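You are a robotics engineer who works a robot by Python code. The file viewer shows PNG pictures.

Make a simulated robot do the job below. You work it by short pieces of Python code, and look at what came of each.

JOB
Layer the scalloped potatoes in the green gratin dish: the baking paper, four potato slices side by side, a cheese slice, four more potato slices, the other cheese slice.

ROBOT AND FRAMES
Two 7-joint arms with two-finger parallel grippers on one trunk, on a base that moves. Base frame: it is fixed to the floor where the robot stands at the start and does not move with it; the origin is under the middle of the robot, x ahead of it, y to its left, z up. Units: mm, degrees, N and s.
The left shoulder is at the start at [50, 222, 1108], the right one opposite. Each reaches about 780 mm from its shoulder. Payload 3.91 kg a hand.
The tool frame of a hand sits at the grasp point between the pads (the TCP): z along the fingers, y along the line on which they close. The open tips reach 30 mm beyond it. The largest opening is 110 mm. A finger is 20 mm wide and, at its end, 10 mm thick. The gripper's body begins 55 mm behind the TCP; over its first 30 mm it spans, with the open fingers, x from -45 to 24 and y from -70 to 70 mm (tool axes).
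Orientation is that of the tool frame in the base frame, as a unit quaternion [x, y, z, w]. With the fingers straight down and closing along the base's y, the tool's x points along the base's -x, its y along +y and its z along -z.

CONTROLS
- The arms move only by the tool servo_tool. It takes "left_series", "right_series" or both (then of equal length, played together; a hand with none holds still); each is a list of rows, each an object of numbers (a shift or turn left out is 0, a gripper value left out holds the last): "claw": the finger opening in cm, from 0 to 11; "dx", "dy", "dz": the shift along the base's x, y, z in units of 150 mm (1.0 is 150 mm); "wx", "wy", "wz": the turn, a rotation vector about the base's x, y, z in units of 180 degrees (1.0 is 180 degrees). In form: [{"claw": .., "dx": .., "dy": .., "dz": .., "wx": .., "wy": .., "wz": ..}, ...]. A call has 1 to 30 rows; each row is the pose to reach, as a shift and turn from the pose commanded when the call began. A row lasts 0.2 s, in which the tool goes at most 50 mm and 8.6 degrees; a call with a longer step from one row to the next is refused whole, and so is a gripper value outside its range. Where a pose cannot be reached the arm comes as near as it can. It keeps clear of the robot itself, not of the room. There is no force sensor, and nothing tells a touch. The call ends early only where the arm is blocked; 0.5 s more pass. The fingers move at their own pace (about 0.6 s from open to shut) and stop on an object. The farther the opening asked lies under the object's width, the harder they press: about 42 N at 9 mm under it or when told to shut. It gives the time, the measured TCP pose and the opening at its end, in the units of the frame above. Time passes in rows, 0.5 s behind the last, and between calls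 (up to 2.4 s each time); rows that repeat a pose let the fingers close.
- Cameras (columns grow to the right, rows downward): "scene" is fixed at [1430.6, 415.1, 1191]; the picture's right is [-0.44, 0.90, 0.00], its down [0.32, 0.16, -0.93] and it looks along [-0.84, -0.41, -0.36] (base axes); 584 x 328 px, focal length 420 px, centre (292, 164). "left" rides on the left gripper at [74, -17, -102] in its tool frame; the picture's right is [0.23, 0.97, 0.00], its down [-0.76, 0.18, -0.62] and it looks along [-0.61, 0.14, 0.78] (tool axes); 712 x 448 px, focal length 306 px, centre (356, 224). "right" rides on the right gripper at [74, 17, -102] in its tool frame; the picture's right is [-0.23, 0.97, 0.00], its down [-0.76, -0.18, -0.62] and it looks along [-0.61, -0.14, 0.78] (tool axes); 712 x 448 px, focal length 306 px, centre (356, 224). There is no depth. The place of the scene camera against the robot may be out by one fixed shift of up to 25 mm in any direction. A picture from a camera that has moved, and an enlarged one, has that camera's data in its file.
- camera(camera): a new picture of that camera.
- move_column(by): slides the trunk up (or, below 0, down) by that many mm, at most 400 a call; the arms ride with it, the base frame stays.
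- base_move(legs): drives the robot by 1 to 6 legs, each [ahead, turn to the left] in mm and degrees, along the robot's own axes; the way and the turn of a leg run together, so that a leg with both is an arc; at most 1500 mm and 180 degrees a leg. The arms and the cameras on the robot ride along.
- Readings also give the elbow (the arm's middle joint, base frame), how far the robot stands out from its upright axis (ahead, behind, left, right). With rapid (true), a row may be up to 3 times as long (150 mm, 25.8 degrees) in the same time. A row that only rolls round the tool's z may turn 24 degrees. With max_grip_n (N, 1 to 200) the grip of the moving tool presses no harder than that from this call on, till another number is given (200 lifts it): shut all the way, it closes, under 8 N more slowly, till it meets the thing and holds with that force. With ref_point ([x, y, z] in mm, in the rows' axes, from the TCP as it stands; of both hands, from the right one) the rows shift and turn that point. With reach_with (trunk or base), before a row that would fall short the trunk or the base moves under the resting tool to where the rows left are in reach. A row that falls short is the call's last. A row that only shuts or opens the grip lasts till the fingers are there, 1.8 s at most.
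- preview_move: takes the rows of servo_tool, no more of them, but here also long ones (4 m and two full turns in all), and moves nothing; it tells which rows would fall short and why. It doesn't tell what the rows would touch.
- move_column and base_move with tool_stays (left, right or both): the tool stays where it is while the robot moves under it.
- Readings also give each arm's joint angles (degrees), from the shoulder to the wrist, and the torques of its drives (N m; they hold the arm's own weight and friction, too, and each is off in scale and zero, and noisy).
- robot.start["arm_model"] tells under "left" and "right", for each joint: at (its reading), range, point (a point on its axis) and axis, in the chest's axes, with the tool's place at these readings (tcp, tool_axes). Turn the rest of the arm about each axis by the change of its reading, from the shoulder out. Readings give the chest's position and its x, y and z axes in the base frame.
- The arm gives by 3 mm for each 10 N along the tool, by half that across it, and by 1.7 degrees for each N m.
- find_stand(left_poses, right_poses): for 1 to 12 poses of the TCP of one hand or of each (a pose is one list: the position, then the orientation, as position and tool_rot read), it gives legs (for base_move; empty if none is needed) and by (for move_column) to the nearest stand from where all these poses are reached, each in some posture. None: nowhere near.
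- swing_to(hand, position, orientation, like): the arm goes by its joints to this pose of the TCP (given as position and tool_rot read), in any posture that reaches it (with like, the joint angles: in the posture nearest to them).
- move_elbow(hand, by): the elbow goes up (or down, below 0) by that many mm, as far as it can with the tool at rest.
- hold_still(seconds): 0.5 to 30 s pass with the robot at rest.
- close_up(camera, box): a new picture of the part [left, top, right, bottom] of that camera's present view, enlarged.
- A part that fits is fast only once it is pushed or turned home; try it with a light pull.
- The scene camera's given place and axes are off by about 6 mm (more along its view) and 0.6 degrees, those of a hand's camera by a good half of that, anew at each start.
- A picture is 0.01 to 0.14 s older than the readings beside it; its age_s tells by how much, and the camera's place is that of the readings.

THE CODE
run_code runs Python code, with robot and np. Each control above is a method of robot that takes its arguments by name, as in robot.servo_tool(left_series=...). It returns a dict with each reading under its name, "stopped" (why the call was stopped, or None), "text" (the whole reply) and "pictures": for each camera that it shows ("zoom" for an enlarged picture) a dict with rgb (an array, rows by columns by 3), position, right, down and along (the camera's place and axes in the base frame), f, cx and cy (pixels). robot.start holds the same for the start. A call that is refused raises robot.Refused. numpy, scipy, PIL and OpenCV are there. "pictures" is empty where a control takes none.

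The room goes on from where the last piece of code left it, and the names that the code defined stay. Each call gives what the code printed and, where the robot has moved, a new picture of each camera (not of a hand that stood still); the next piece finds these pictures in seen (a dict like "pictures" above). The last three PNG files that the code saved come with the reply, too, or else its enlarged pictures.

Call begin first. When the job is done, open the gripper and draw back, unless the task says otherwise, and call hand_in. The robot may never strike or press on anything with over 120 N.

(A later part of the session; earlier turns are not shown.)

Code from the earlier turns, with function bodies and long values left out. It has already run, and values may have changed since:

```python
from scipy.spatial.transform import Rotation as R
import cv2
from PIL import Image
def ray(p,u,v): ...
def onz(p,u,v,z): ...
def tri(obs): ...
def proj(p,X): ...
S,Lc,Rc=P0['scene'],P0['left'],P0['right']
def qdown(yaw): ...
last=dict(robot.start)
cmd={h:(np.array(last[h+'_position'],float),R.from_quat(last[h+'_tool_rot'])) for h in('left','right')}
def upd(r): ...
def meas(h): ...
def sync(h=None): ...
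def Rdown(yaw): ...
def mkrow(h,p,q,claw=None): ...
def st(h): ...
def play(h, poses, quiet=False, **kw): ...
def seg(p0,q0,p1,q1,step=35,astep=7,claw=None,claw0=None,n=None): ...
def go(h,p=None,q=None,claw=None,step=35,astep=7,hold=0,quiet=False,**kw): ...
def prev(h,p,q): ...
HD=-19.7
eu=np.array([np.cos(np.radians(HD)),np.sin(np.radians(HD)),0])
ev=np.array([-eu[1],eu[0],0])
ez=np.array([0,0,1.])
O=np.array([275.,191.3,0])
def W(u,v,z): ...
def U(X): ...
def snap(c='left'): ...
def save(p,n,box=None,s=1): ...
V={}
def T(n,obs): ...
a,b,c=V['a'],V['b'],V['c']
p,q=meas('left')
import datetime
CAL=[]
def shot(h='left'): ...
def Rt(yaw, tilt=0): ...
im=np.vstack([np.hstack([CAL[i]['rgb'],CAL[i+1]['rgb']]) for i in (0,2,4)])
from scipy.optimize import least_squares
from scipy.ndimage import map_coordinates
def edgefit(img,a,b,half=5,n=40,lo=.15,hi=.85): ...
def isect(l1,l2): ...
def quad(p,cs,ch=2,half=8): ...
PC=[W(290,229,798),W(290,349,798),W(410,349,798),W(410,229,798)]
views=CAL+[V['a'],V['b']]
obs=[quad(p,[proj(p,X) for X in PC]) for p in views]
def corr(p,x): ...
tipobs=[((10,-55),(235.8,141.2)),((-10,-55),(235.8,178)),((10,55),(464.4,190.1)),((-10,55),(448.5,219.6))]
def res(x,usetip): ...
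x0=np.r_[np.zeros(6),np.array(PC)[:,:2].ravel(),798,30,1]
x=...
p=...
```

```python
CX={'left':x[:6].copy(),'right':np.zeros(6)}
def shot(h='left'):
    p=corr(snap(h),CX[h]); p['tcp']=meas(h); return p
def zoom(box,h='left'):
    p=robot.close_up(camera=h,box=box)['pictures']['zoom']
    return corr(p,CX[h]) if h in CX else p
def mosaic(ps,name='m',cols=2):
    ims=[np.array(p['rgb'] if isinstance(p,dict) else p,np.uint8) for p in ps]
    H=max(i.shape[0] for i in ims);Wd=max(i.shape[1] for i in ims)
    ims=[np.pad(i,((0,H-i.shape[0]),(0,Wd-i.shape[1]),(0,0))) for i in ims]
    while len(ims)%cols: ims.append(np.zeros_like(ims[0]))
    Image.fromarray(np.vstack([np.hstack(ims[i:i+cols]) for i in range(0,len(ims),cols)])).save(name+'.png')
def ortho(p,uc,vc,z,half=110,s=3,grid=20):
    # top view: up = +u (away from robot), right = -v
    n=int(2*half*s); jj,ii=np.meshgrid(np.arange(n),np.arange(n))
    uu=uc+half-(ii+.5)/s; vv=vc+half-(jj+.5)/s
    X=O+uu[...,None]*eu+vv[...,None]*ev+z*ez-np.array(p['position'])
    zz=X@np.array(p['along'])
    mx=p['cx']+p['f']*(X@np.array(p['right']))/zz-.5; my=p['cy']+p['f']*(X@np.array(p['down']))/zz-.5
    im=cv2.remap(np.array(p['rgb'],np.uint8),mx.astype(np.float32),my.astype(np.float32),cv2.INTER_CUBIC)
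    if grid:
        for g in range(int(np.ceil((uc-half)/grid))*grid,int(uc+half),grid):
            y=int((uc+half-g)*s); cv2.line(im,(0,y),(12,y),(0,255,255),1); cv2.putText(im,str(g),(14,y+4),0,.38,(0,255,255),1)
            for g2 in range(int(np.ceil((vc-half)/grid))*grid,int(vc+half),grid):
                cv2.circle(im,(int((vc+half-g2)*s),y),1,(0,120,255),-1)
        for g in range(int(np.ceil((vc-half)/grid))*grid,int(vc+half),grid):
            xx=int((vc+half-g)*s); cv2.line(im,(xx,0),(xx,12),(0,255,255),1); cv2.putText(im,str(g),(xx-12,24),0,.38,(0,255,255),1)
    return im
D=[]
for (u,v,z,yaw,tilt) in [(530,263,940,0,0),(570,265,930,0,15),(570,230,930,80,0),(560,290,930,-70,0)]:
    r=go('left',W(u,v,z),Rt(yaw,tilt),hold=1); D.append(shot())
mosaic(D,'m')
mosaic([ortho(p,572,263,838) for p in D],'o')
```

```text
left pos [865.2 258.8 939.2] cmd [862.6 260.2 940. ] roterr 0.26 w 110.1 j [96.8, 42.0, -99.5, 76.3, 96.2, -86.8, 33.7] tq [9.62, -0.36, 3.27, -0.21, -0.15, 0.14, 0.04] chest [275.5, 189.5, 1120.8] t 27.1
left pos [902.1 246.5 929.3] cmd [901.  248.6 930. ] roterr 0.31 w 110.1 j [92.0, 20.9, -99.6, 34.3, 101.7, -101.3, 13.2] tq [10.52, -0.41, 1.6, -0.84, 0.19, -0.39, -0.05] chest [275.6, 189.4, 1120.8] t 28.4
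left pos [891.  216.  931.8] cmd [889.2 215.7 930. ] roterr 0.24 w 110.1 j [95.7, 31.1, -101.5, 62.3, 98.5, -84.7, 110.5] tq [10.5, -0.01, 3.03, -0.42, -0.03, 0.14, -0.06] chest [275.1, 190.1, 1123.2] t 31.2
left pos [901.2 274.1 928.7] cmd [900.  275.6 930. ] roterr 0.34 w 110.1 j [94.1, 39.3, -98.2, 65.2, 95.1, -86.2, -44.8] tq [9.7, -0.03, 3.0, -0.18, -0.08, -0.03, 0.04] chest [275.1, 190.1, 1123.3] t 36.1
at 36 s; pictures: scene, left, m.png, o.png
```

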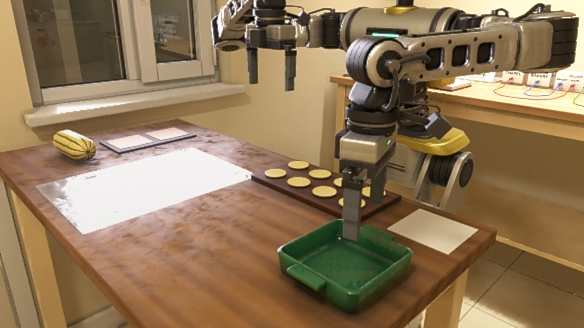

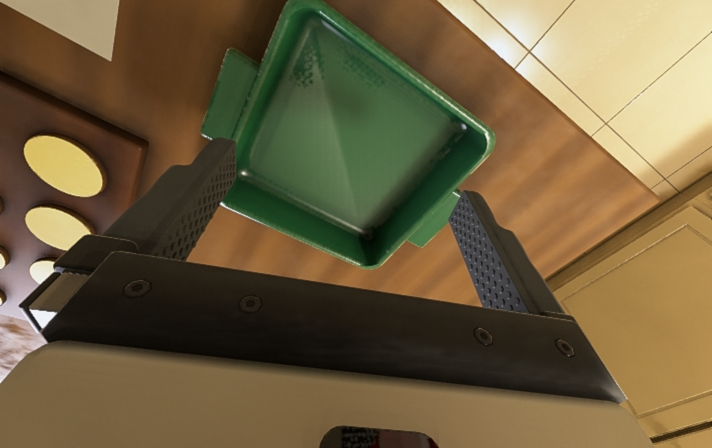

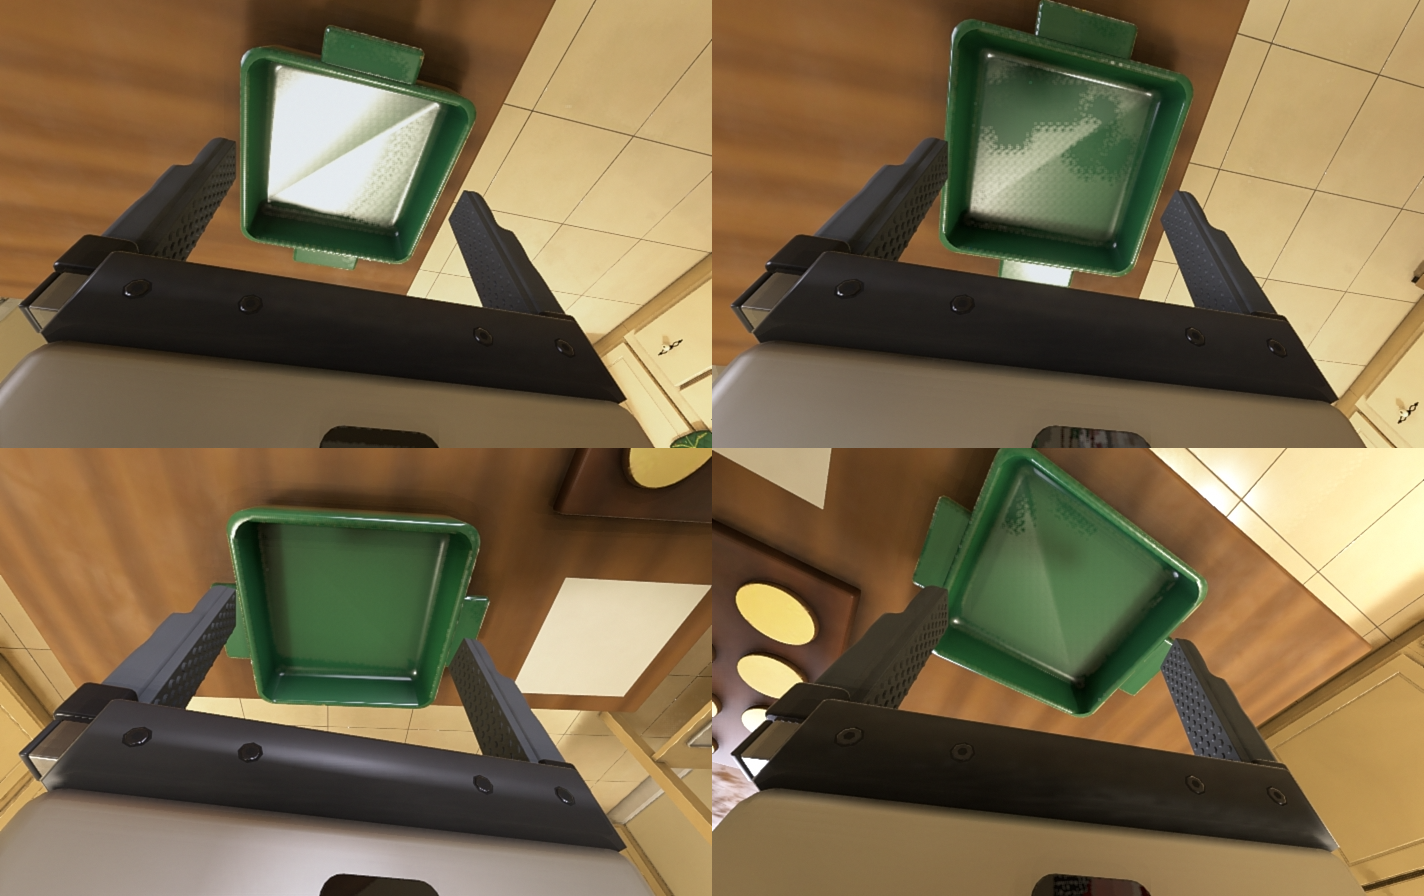

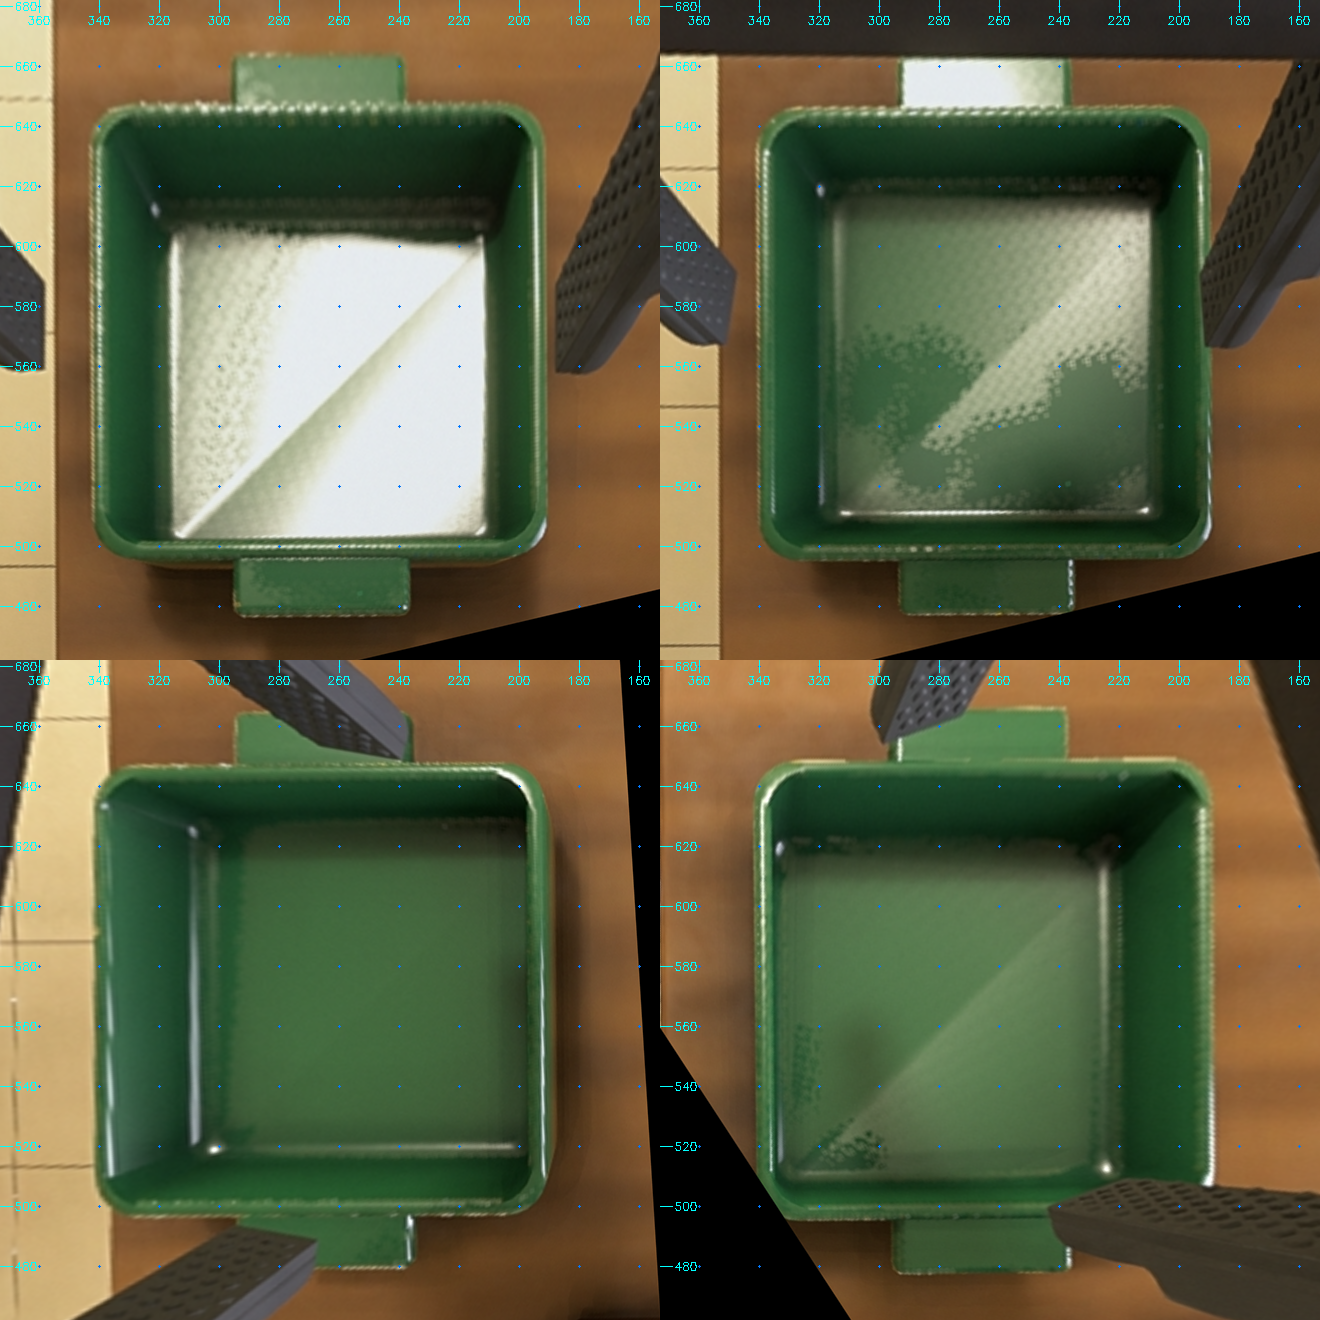

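```python
cmd['left']=(cmd['left'][0]+np.array([1.5,-1.1,-.4]),cmd['left'][1])
ERR=[]
def st(h):
    p,q=meas(h); e=U(p)-U(cmd[h][0]); re=np.degrees((q*cmd[h][1].inv()).as_rotvec()); ERR.append((h,e,re))
    print(h,'U',U(p),'err',e,'rot',np.round(re,2).tolist(),'w',last[h+'_width'],'j',np.round(last[h+'_joint angles']).astype(int).tolist(),'tq',last[h+'_joint torques'],'cz',last['chest position'][2],'t',last['clock'])
DC=np.array([571.5,265.5]); TZ=798.5
go('left',W(344.3,290.7,900),Rt(0),claw=60)
go('left',W(344.3,290.7,845),Rt(0),step=20)
go('left',W(344.3,290.7,834),Rt(0),step=6,hold=1)
p=shot(); z=zoom([230,100,480,257])
```

```text
left U [342.6 292.  899.2] err [-1.7  1.3 -0.8] rot [0.19, -0.27, 0.0] w 60.0 j [91, 74, -99, 126, 85, -83, 52] tq [4.98, -0.65, 2.95, 0.13, 0.11, -0.08, -0.09] cz 1127.1 t 38.7
left U [344.1 290.8 844.4] err [-0.2  0.1 -0.6] rot [0.19, -0.27, -0.11] w 60.0 j [84, 72, -103, 123, 78, -76, 52] tq [4.95, 0.2, 2.69, 0.78, -0.14, 0.14, 0.0] cz 1127.1 t 39.7
left U [343.  290.6 834.8] err [-1.3 -0.1  0.8] rot [0.21, -0.15, -0.22] w 60.0 j [82, 72, -103, 122, 76, -74, 52] tq [5.26, 0.58, 2.79, 0.86, -0.12, 0.1, 0.0] cz 1127.1 t 40.4
at 40 s; pictures: scene, left, 049_zoom.png
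```

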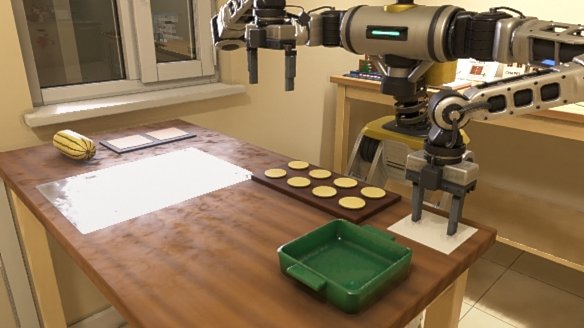

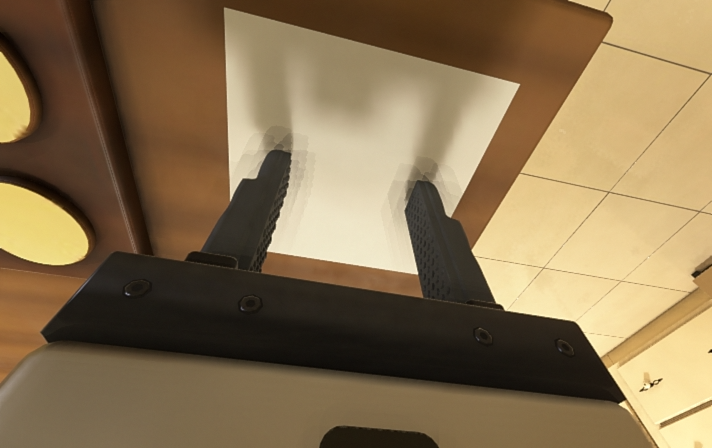

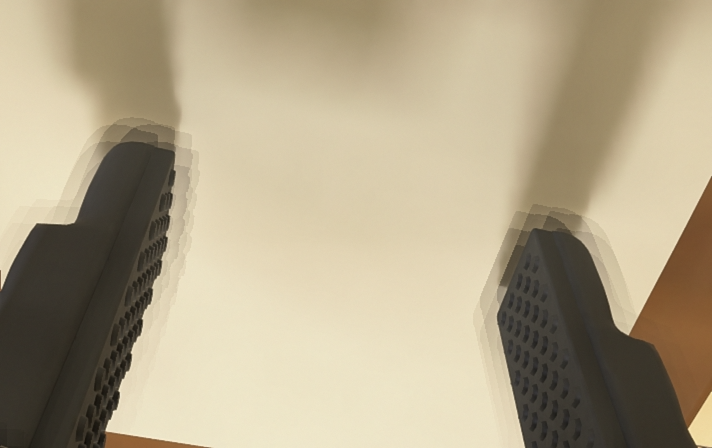

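```python
def papercorn(p):
    img=np.array(p['rgb'],float)[:,:,2]
    cs=[proj(p,X) for X in [W(284.8,230.3,798.5),W(283.9,350.3,798.5),W(403.9,351.1,798.5),W(404.7,231.1,798.5)]]
    l0=edgefit(img,cs[0],cs[1],8); l1=edgefit(img,cs[1],cs[2],8,lo=.05,hi=.4); l3=edgefit(img,cs[0],cs[3],8,lo=.05,hi=.4)
    return isect(l3,l0),isect(l0,l1)
for zz in (833,831,830,829,828,827,826):
    go('left',W(344.3,290.7,zz),hold=1,quiet=True); p=shot(); c0,c1=papercorn(p)
    print(zz,U(meas('left')[0]),np.round(c0,2).tolist(),np.round(c1,2).tolist(),round(float(np.linalg.norm(c1-c0)),2),last['left_joint torques'])
```

```text
833 [343.8 291.3 833.2] [222.27999877929688, 6.059999942779541] [520.75, 83.87999725341797] 308.45 [4.98, 0.3, 2.82, 0.81, -0.14, 0.12, 0.03]
831 [343.8 291.4 832.5] [220.77999877929688, 6.25] [522.260009765625, 84.52999877929688] 311.47 [4.95, 0.26, 2.67, 0.92, -0.1, 0.12, 0.01]
830 [343.8 291.  831.4] [219.52999877929688, 6.309999942779541] [523.780029296875, 85.4800033569336] 314.38 [4.7, 0.22, 2.56, 0.74, -0.12, 0.13, -0.01]
829 [343.9 290.8 831.4] [219.61000061035156, 6.25] [524.3900146484375, 85.54000091552734] 314.93 [4.44, 0.75, 2.5, 0.58, 0.02, 0.19, -0.05]
828 [344.  290.7 831.3] [219.66000366210938, 6.380000114440918] [524.6199951171875, 85.66000366210938] 315.1 [4.02, 0.26, 2.19, 0.6, -0.07, 0.26, -0.04]
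827 [343.5 290.6 830.7] [219.6300048828125, 6.380000114440918] [524.6199951171875, 85.69999694824219] 315.14 [3.78, 0.13, 1.69, 0.61, -0.12, 0.32, 0.01]
826 [344.2 290.9 831. ] [219.72999572753906, 6.210000038146973] [524.75, 85.58999633789062] 315.18 [3.87, 0.4, 1.66, 0.08, -0.35, 0.23, 0.0]
at 44 s; pictures: scene, left
```

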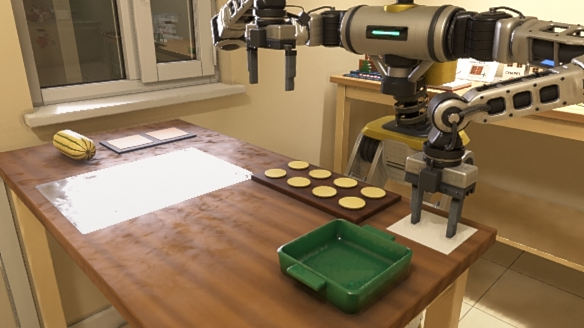

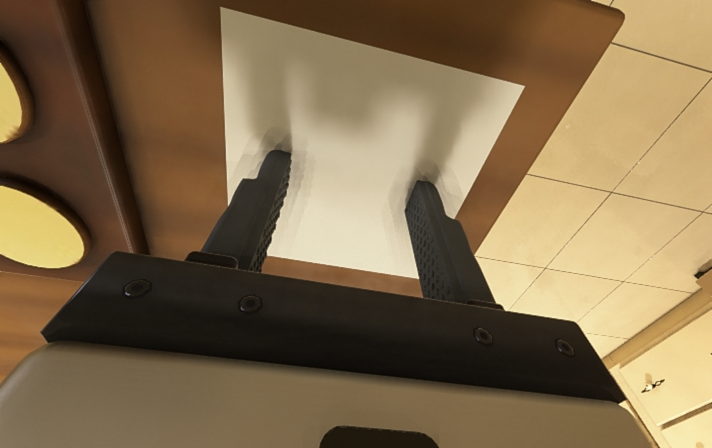

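```python
go('left',W(344.3,290.7,827.5),hold=1,quiet=True)
p0,q0=cmd['left']
play('left',[(p0,q0,w) for w in (56,52,48,44,44)])
z=robot.close_up(camera='scene',box=[380,185,490,260])
```

```text
left U [343.8 290.6 831. ] err [-0.5 -0.1  3.5] rot [0.0, 0.0, 0.0] w 44.3 j [82, 71, -103, 122, 76, -74, 53] tq [4.05, 1.0, 1.65, 0.39, -0.24, -0.14, 0.02] cz 1127.9 t 55.6
at 56 s; pictures: scene, left, 068_zoom.png
```

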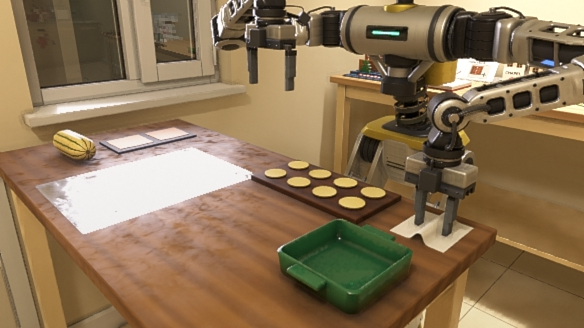

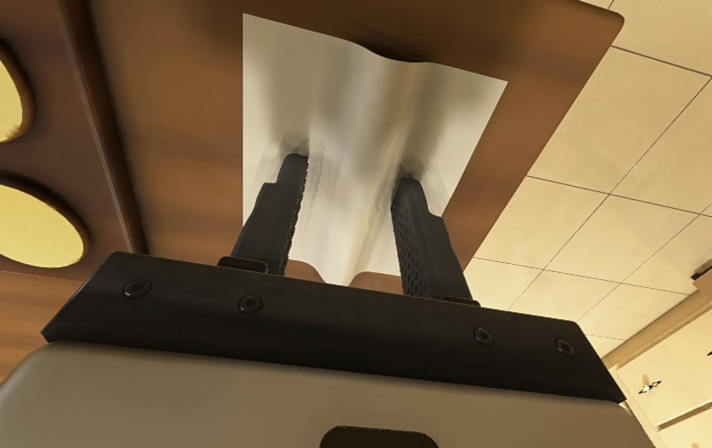

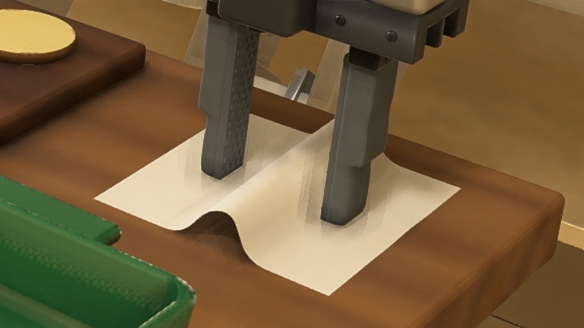

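```python
p0,q0=cmd['left']
play('left',[(p0,q0,w) for w in (38,32,26,20,15,10,10)])
z=robot.close_up(camera='scene',box=[380,185,490,260])
```

```text
left U [344.4 291.2 831. ] err [0.1 0.5 3.5] rot [-0.13, -0.09, 0.12] w 10.3 j [81, 72, -103, 122, 76, -74, 53] tq [3.89, 1.09, 1.72, 0.61, -0.07, 0.06, 0.01] cz 1127.9 t 63.2
at 63 s; pictures: scene, left, 071_zoom.png
```

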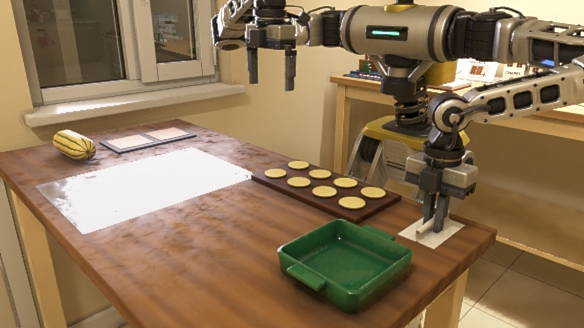

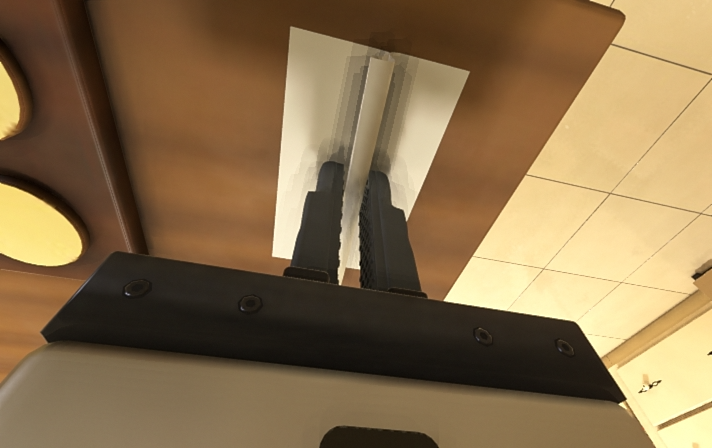

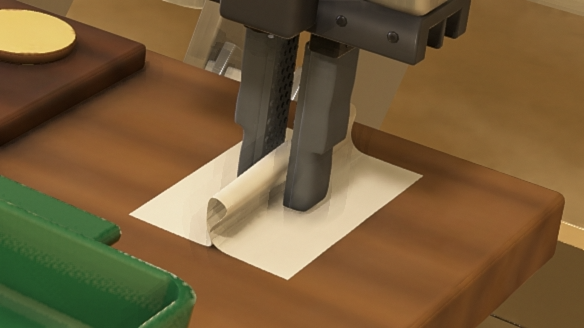

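```python
p0,q0=cmd['left']
play('left',[(p0,q0,6)])
go('left',W(344.3,290.7,845),step=4,hold=1)
z=robot.close_up(camera='scene',box=[380,185,490,260])
```

```text
left U [345.8 290.8 831.8] err [1.5 0.1 4.3] rot [0.26, 0.19, 0.25] w 6.5 j [81, 71, -103, 121, 76, -74, 52] tq [4.46, 0.45, 1.96, 0.5, 0.01, 0.23, -0.04] cz 1127.9 t 64.8
left U [344.1 290.7 846.4] err [-0.2  0.   1.4] rot [0.28, 0.3, 0.25] w 6.5 j [83, 72, -102, 123, 78, -76, 52] tq [5.3, 0.91, 3.08, 1.03, 0.07, -0.07, -0.03] cz 1127.1 t 66.1
at 66 s; pictures: scene, left, 075_zoom.png
```

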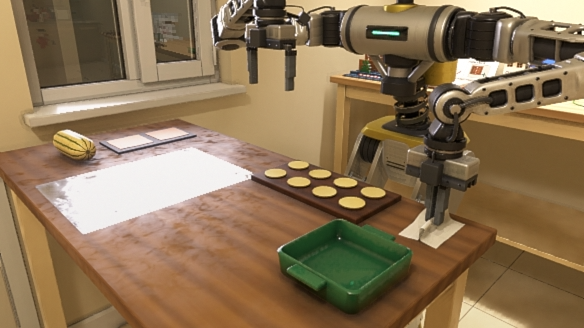

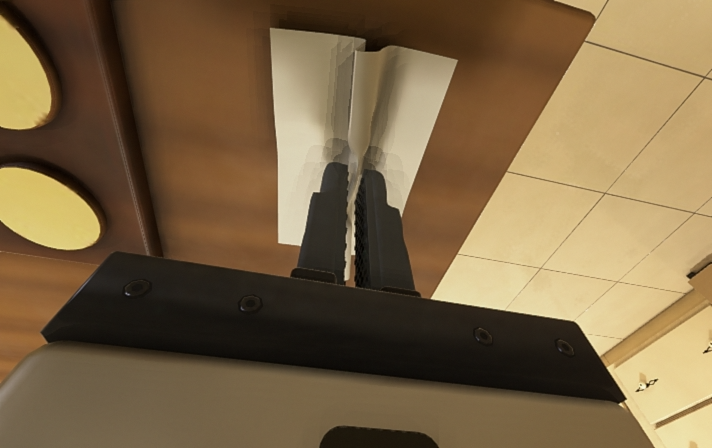

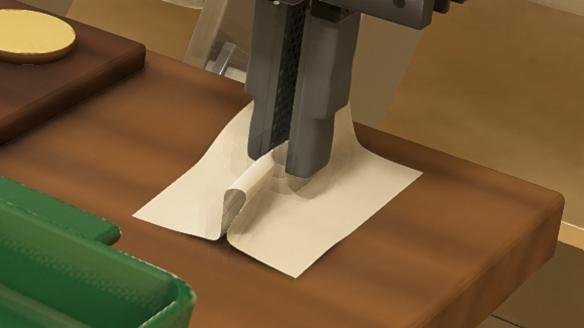

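```python
z=zoom([240,10,480,290]); z=robot.close_up(camera='scene',box=[400,195,470,255])
```

```text
at 66 s; pictures: 077_zoom.png, 078_zoom.png
```

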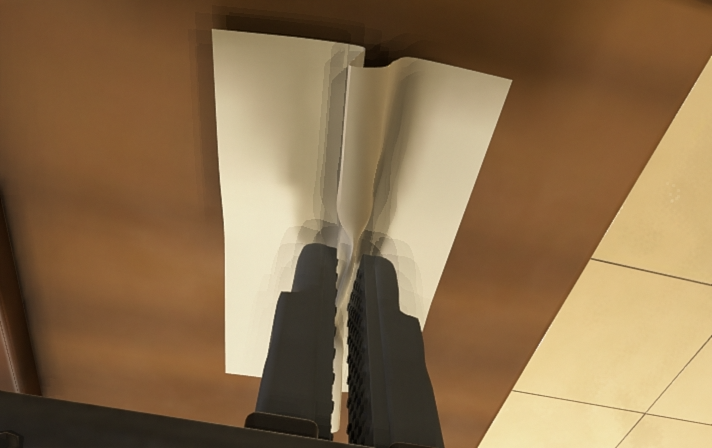

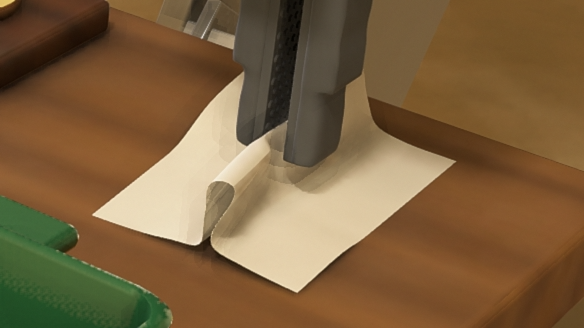

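```python
go('left',W(344.3,290.7,830),step=4,hold=1)
z=robot.close_up(camera='scene',box=[400,195,470,255]); z=zoom([240,10,480,290])
```

```text
left U [343.9 290.5 831.3] err [-0.4 -0.2  1.3] rot [0.28, 0.3, 0.25] w 6.5 j [81, 71, -102, 122, 76, -74, 53] tq [5.04, 0.62, 2.61, 0.81, -0.07, 0.07, 0.01] cz 1127.1 t 67.5
at 67 s; pictures: scene, left, 080_zoom.png, 081_zoom.png
```

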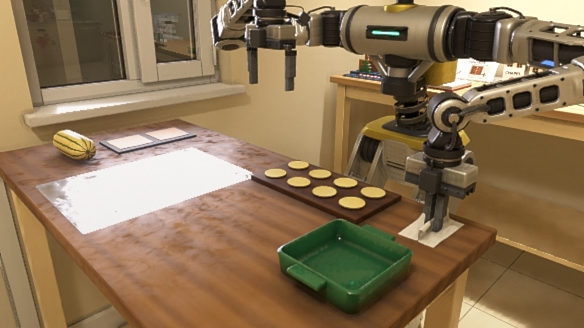

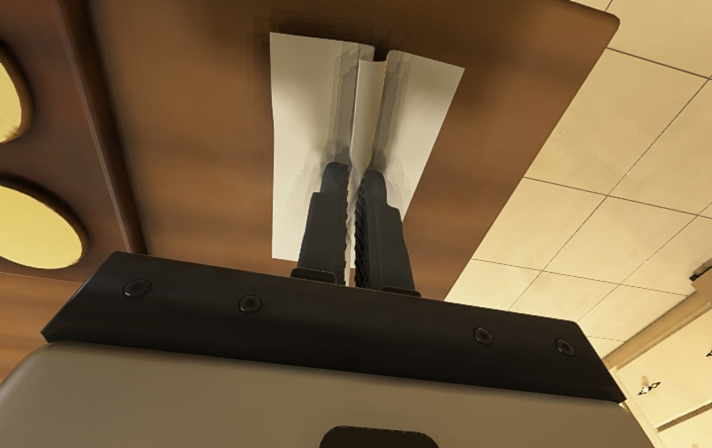

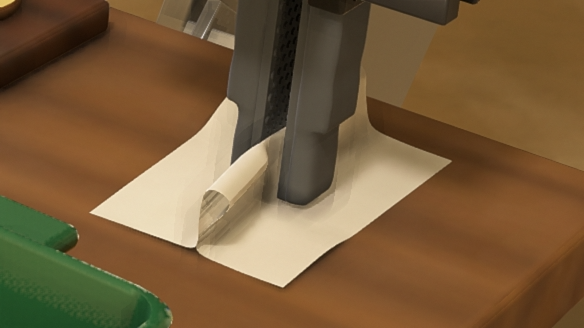

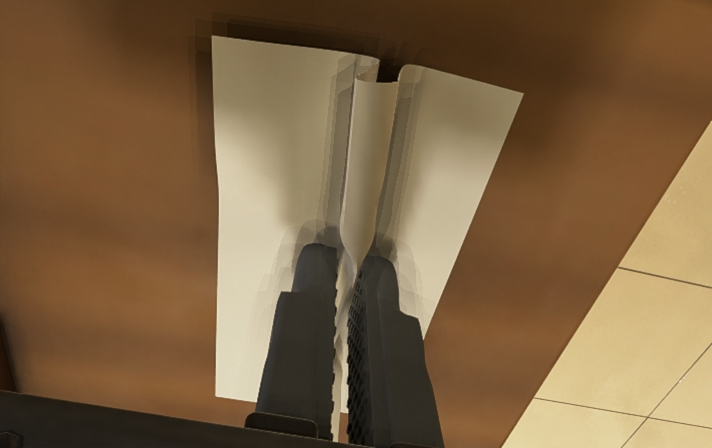

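```python
p0,q0=cmd['left']
play('left',[(p0,q0,0)],max_grip_n=10)
go('left',W(344.3,290.7,850),step=5,hold=1)
z1=robot.close_up(camera='scene',box=[385,175,485,255])
go('left',W(344.3,290.7,905),step=10,hold=1)
z1=robot.close_up(camera='scene',box=[375,150,505,255])
```

```text
left U [343.9 290.4 831.4] err [-0.4 -0.3  1.4] rot [0.28, 0.3, 0.25] w 1.6 j [81, 71, -102, 122, 76, -74, 53] tq [5.28, 1.09, 2.74, 1.09, 0.0, 0.04, -0.01] cz 1127.1 t 68.0
left U [343.2 292.1 850.2] err [-1.1  1.4  0.2] rot [0.28, 0.3, 0.25] w 1.6 j [83, 72, -101, 123, 79, -77, 52] tq [5.56, 0.88, 2.8, 1.1, 0.06, -0.06, 0.05] cz 1127.1 t 69.2
left U [343.7 292.7 905.1] err [-0.6  2.   0.1] rot [0.28, 0.3, 0.25] w 1.6 j [90, 74, -97, 125, 86, -84, 52] tq [5.45, -0.71, 2.99, 0.51, 0.11, -0.06, 0.04] cz 1129.7 t 70.7
at 71 s; pictures: scene, left, 085_zoom.png, 087_zoom.png
```

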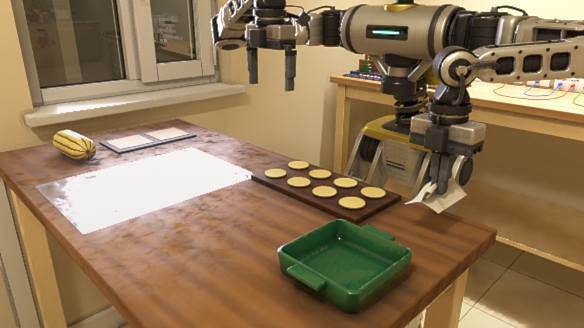

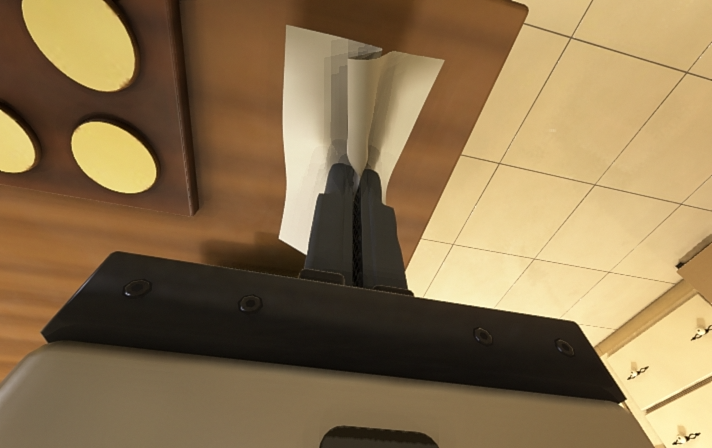

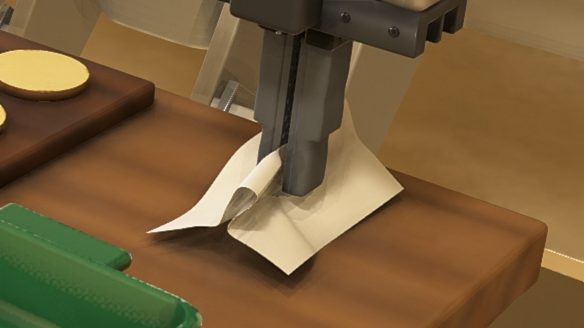

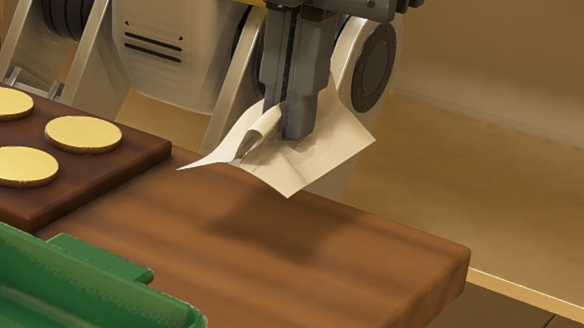

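```python
go('left',W(571.5,265.5,910),step=22,hold=1)
go('left',W(571.5,265.5,880),step=8,hold=1)
p=shot(); mosaic([ortho(p,571.5,265.5,839,half=100),ortho(p,571.5,265.5,804,half=100)],'o')
z1=robot.close_up(camera='scene',box=[265,195,425,315]); mosaic([z1['pictures']['zoom']],'z')
```

```text
left U [571.  265.6 909.9] err [-0.5  0.1 -0.1] rot [0.23, 0.66, 0.25] w 1.6 j [87, 35, -91, 61, 89, -87, 26] tq [10.38, 0.54, 2.87, 0.33, -0.13, 0.13, 0.04] cz 1129.7 t 73.3
left U [572.1 265.3 879.6] err [ 0.6 -0.2 -0.4] rot [0.15, 0.21, 0.25] w 1.6 j [88, 34, -98, 60, 93, -82, 26] tq [9.81, -0.63, 3.05, -0.29, -0.09, 0.12, -0.04] cz 1121.3 t 74.5
at 75 s; pictures: scene, left, o.png, z.png
```

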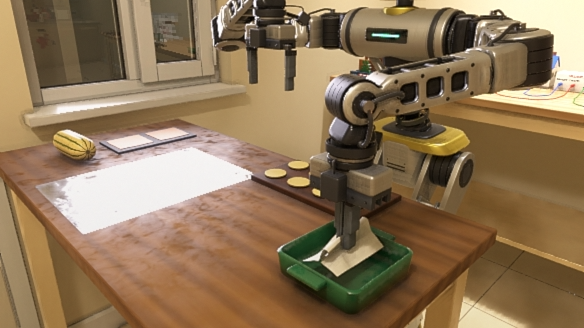

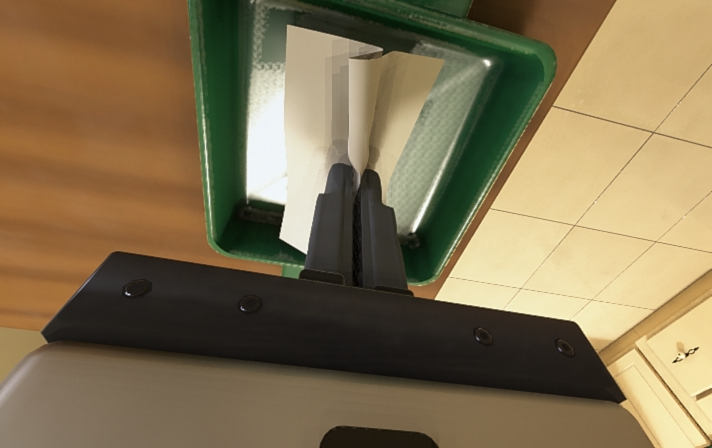

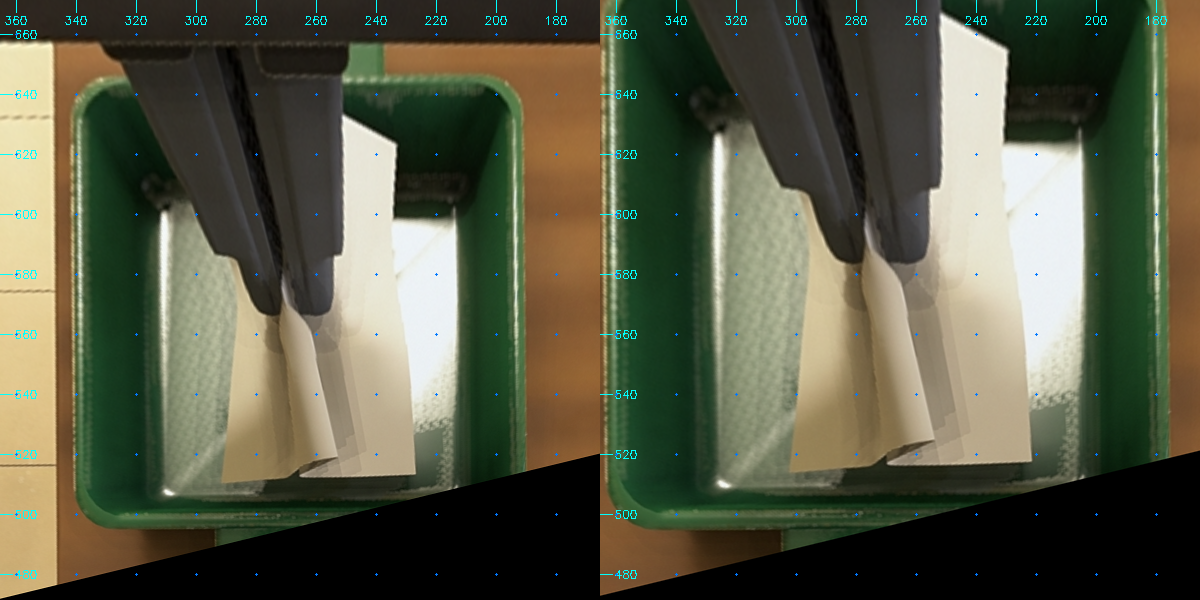

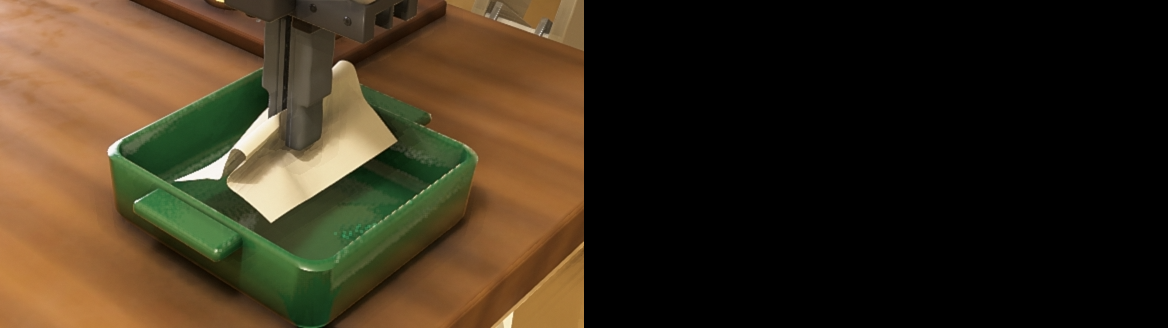

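```python
go('left',W(571.5,265.5,846),step=6,hold=1)
for zz in (842,840,838,836,835,834,833):
    go('left',W(571.5,265.5,zz),hold=1)
    if U(meas('left')[0])[2]-zz>2.2: break
p=shot(); mosaic([ortho(p,571.5,265.5,839,half=100),ortho(p,571.5,265.5,804,half=100)],'o')
z1=robot.close_up(camera='scene',box=[265,195,425,315]); mosaic([z1['pictures']['zoom']],'z',1)
```

```text
left U [572.5 265.5 847.2] err [1.  0.  1.2] rot [0.15, 0.21, 0.25] w 1.6 j [85, 33, -98, 58, 92, -79, 25] tq [9.95, -0.21, 2.62, 0.04, -0.07, 0.13, 0.0] cz 1121.3 t 76.1
left U [572.7 264.9 842.7] err [ 1.2 -0.6  0.7] rot [0.15, 0.21, 0.25] w 1.6 j [84, 33, -98, 58, 92, -78, 25] tq [9.78, 0.06, 2.69, -0.19, -0.1, 0.13, -0.01] cz 1121.3 t 76.6
left U [572.5 266.2 840.5] err [1.  0.7 0.5] rot [0.17, 0.32, 0.0] w 1.6 j [84, 33, -98, 58, 92, -78, 25] tq [10.03, -0.27, 2.69, -0.18, 0.02, 0.08, -0.04] cz 1121.3 t 77.1
left U [571.9 266.1 839.1] err [0.4 0.6 1.1] rot [0.17, 0.32, 0.25] w 1.6 j [84, 33, -98, 58, 92, -78, 25] tq [9.7, -0.29, 2.65, -0.34, -0.09, 0.16, -0.01] cz 1121.3 t 77.6
left U [570.9 267.2 835.4] err [-0.6  1.7 -0.6] rot [0.17, 0.32, 0.25] w 1.6 j [84, 33, -98, 58, 92, -78, 25] tq [9.46, 0.69, 2.47, 0.09, -0.12, 0.13, 0.01] cz 1121.4 t 78.1
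left U [570.9 267.1 835.3] err [-0.6  1.6  0.3] rot [0.17, 0.32, 0.25] w 1.6 j [83, 33, -98, 58, 92, -78, 25] tq [8.93, -0.11, 2.17, -0.31, -0.09, 0.1, 0.0] cz 1121.4 t 78.6
left U [571.  267.  835.2] err [-0.5  1.5  1.2] rot [0.15, 0.21, 0.25] w 1.6 j [83, 33, -98, 57, 92, -78, 25] tq [8.22, -0.34, 1.88, -0.03, -0.07, 0.24, -0.06] cz 1121.4 t 79.1
left U [571.3 266.9 835.2] err [-0.2  1.4  2.2] rot [0.15, 0.21, 0.25] w 1.6 j [83, 33, -98, 57, 92, -78, 25] tq [7.66, -0.39, 1.59, -0.19, -0.02, 0.25, -0.04] cz 1122.2 t 79.6
at 80 s; pictures: scene, left, o.png, z.png
```

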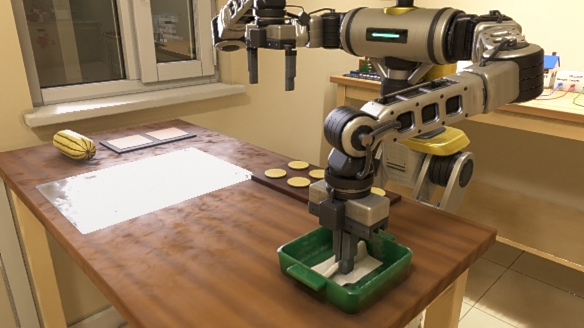

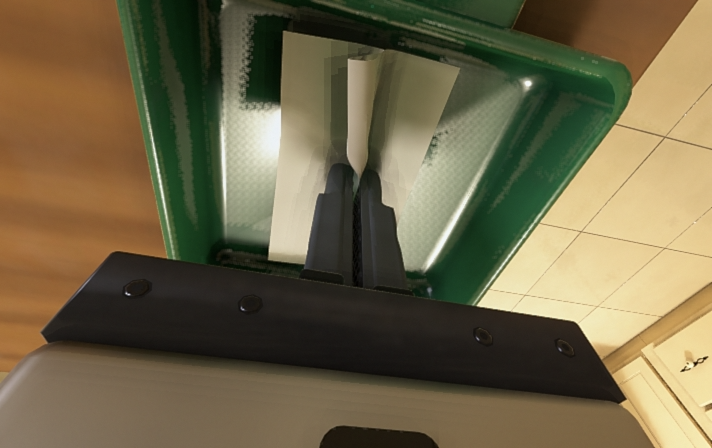

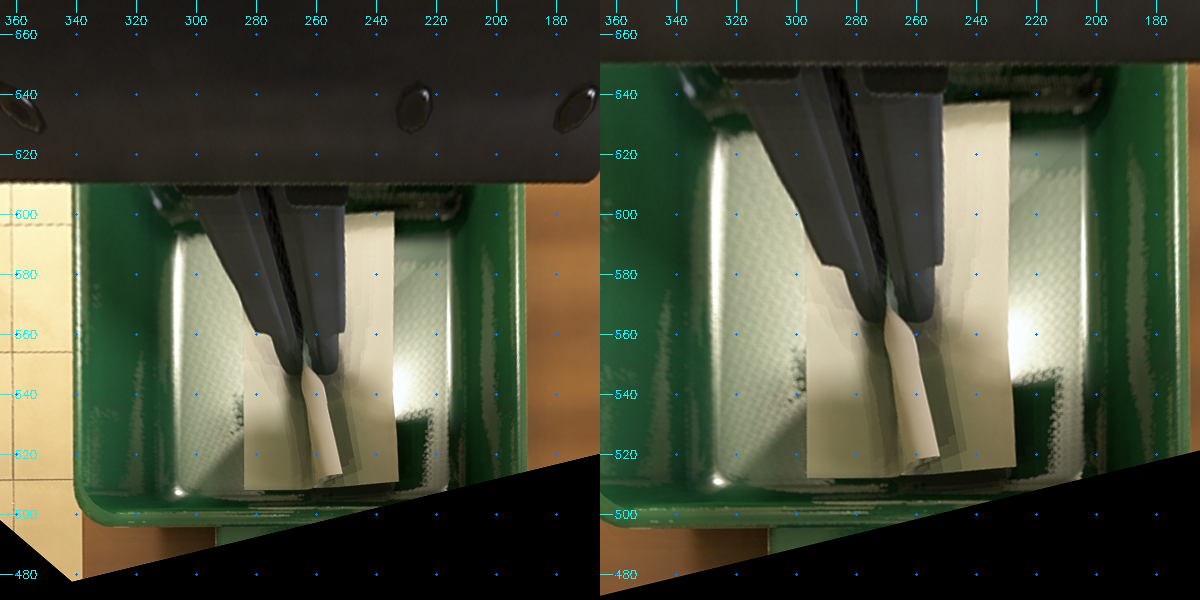

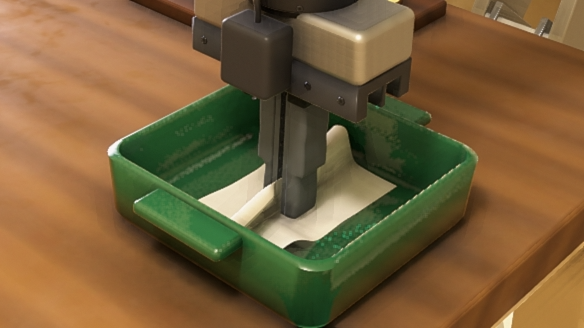

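```python
go('left',W(571.5,265.5,838),quiet=True)
go('left',W(569.5,267.5,838),quiet=True)
go('left',W(569.5,267.5,834),hold=1)
p0,q0=cmd['left']
play('left',[(p0,q0,w) for w in (6,12,18,24,30,36,42)])
p=shot(); mosaic([ortho(p,571.5,265.5,804,half=100)],'o',1)
z1=robot.close_up(camera='scene',box=[265,195,425,315]); mosaic([z1['pictures']['zoom']],'z',1)
```

```text
left U [570.  268.6 837.1] err [0.5 1.1 3.1] rot [0.15, 0.21, 0.25] w 1.6 j [83, 33, -98, 58, 91, -78, 25] tq [8.5, -0.35, 2.18, -0.1, -0.05, 0.18, 0.03] cz 1122.7 t 81.3
left U [570.  268.4 837.1] err [0.5 0.9 3.1] rot [-0.02, -0.11, -0.11] w 42.8 j [83, 34, -98, 59, 91, -77, 25] tq [9.01, -0.21, 2.12, -0.23, 0.02, 0.01, -0.03] cz 1122.5 t 83.2
at 83 s; pictures: scene, left, o.png, z.png
```

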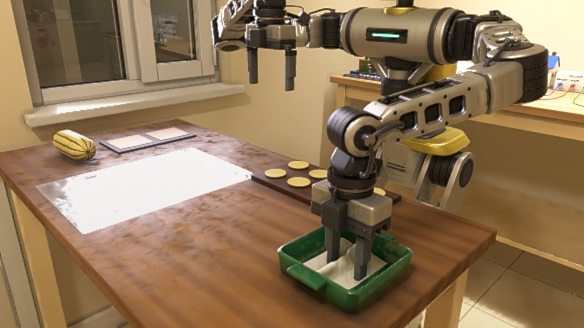

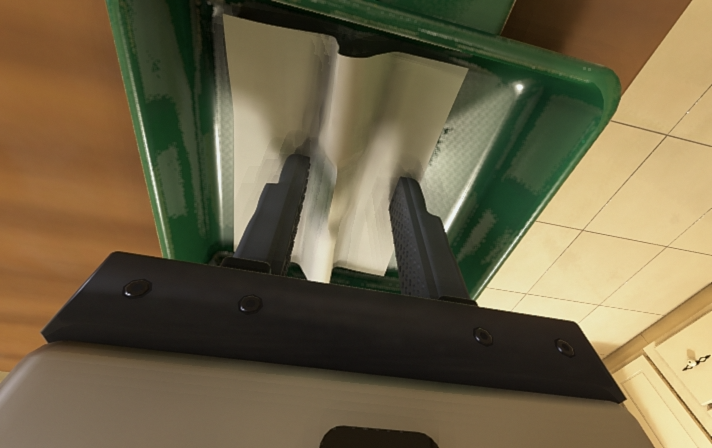

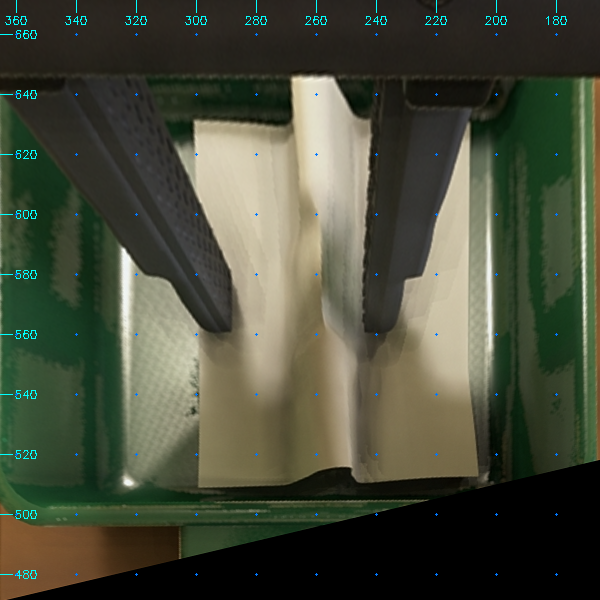

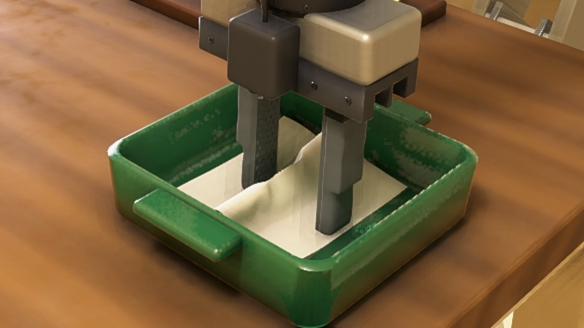

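```python
go('left',W(569.5,267.5,875),step=6,hold=2)
go('left',W(555,267.5,885),claw=90,step=10,hold=2)
p=shot(); mosaic([ortho(p,571.5,265.5,804,half=100)],'o',1)
z1=robot.close_up(camera='scene',box=[265,195,425,315]); mosaic([z1['pictures']['zoom']],'z',1)
```

```text
left U [570.2 268.3 874.8] err [ 0.7  0.8 -0.2] rot [0.11, -0.02, -0.11] w 42.6 j [87, 35, -98, 61, 92, -81, 26] tq [10.43, 0.26, 2.76, 0.13, 0.01, -0.07, 0.03] cz 1125.2 t 85.1
left U [556.3 267.5 885.2] err [ 1.3 -0.   0.2] rot [0.11, -0.02, -0.11] w 90.0 j [88, 38, -98, 67, 92, -82, 29] tq [9.52, -0.49, 3.02, -0.26, 0.12, -0.06, -0.04] cz 1125.2 t 86.0
at 86 s; pictures: scene, left, o.png, z.png
```

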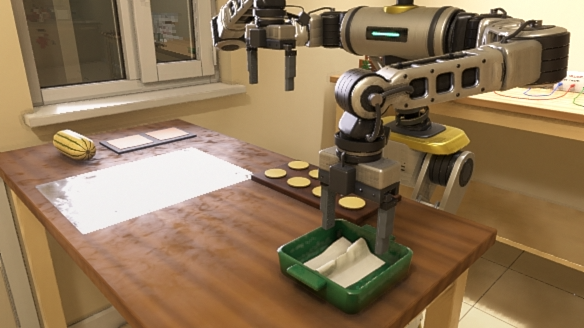

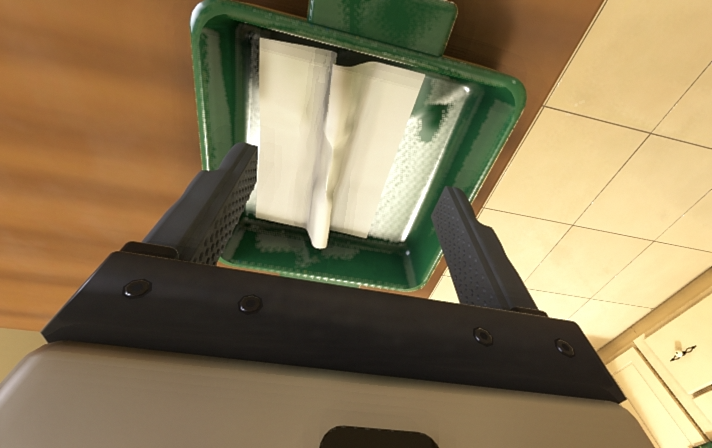

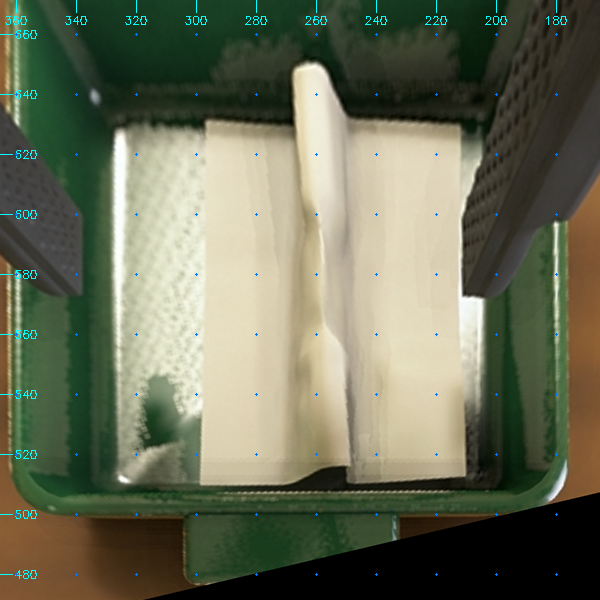

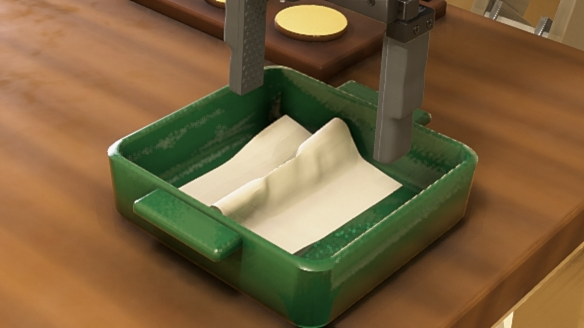

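```python
go('left',W(570,257,860),claw=44,step=10,hold=2,quiet=True)
go('left',W(570,257,838),step=6,quiet=True)
go('left',W(570,257,832),step=2,hold=1)
p=shot(); o1=ortho(p,571.5,265.5,804,half=100)
p0,q0=cmd['left']
play('left',seg(p0,q0,W(570,264,832),q0,claw=65,claw0=44,n=6))
p=shot(); mosaic([o1,ortho(p,571.5,265.5,804,half=100)],'o')
z1=robot.close_up(camera='scene',box=[265,195,425,315]); mosaic([z1['pictures']['zoom']],'z',1)
```

```text
left U [571.8 256.6 836. ] err [ 1.8 -0.4  4. ] rot [0.11, -0.02, 0.0] w 44.1 j [83, 32, -97, 58, 90, -77, 26] tq [7.16, 0.68, 1.22, 0.05, -0.18, 0.17, 0.0] cz 1125.1 t 90.3
left U [569.3 263.6 837.5] err [-0.7 -0.4  5.5] rot [-0.02, -0.11, 0.12] w 65.0 j [83, 33, -97, 58, 90, -77, 26] tq [7.04, 1.08, 1.12, 0.05, -0.32, -0.06, 0.01] cz 1125.1 t 91.8
at 92 s; pictures: scene, left, o.png, z.png
```

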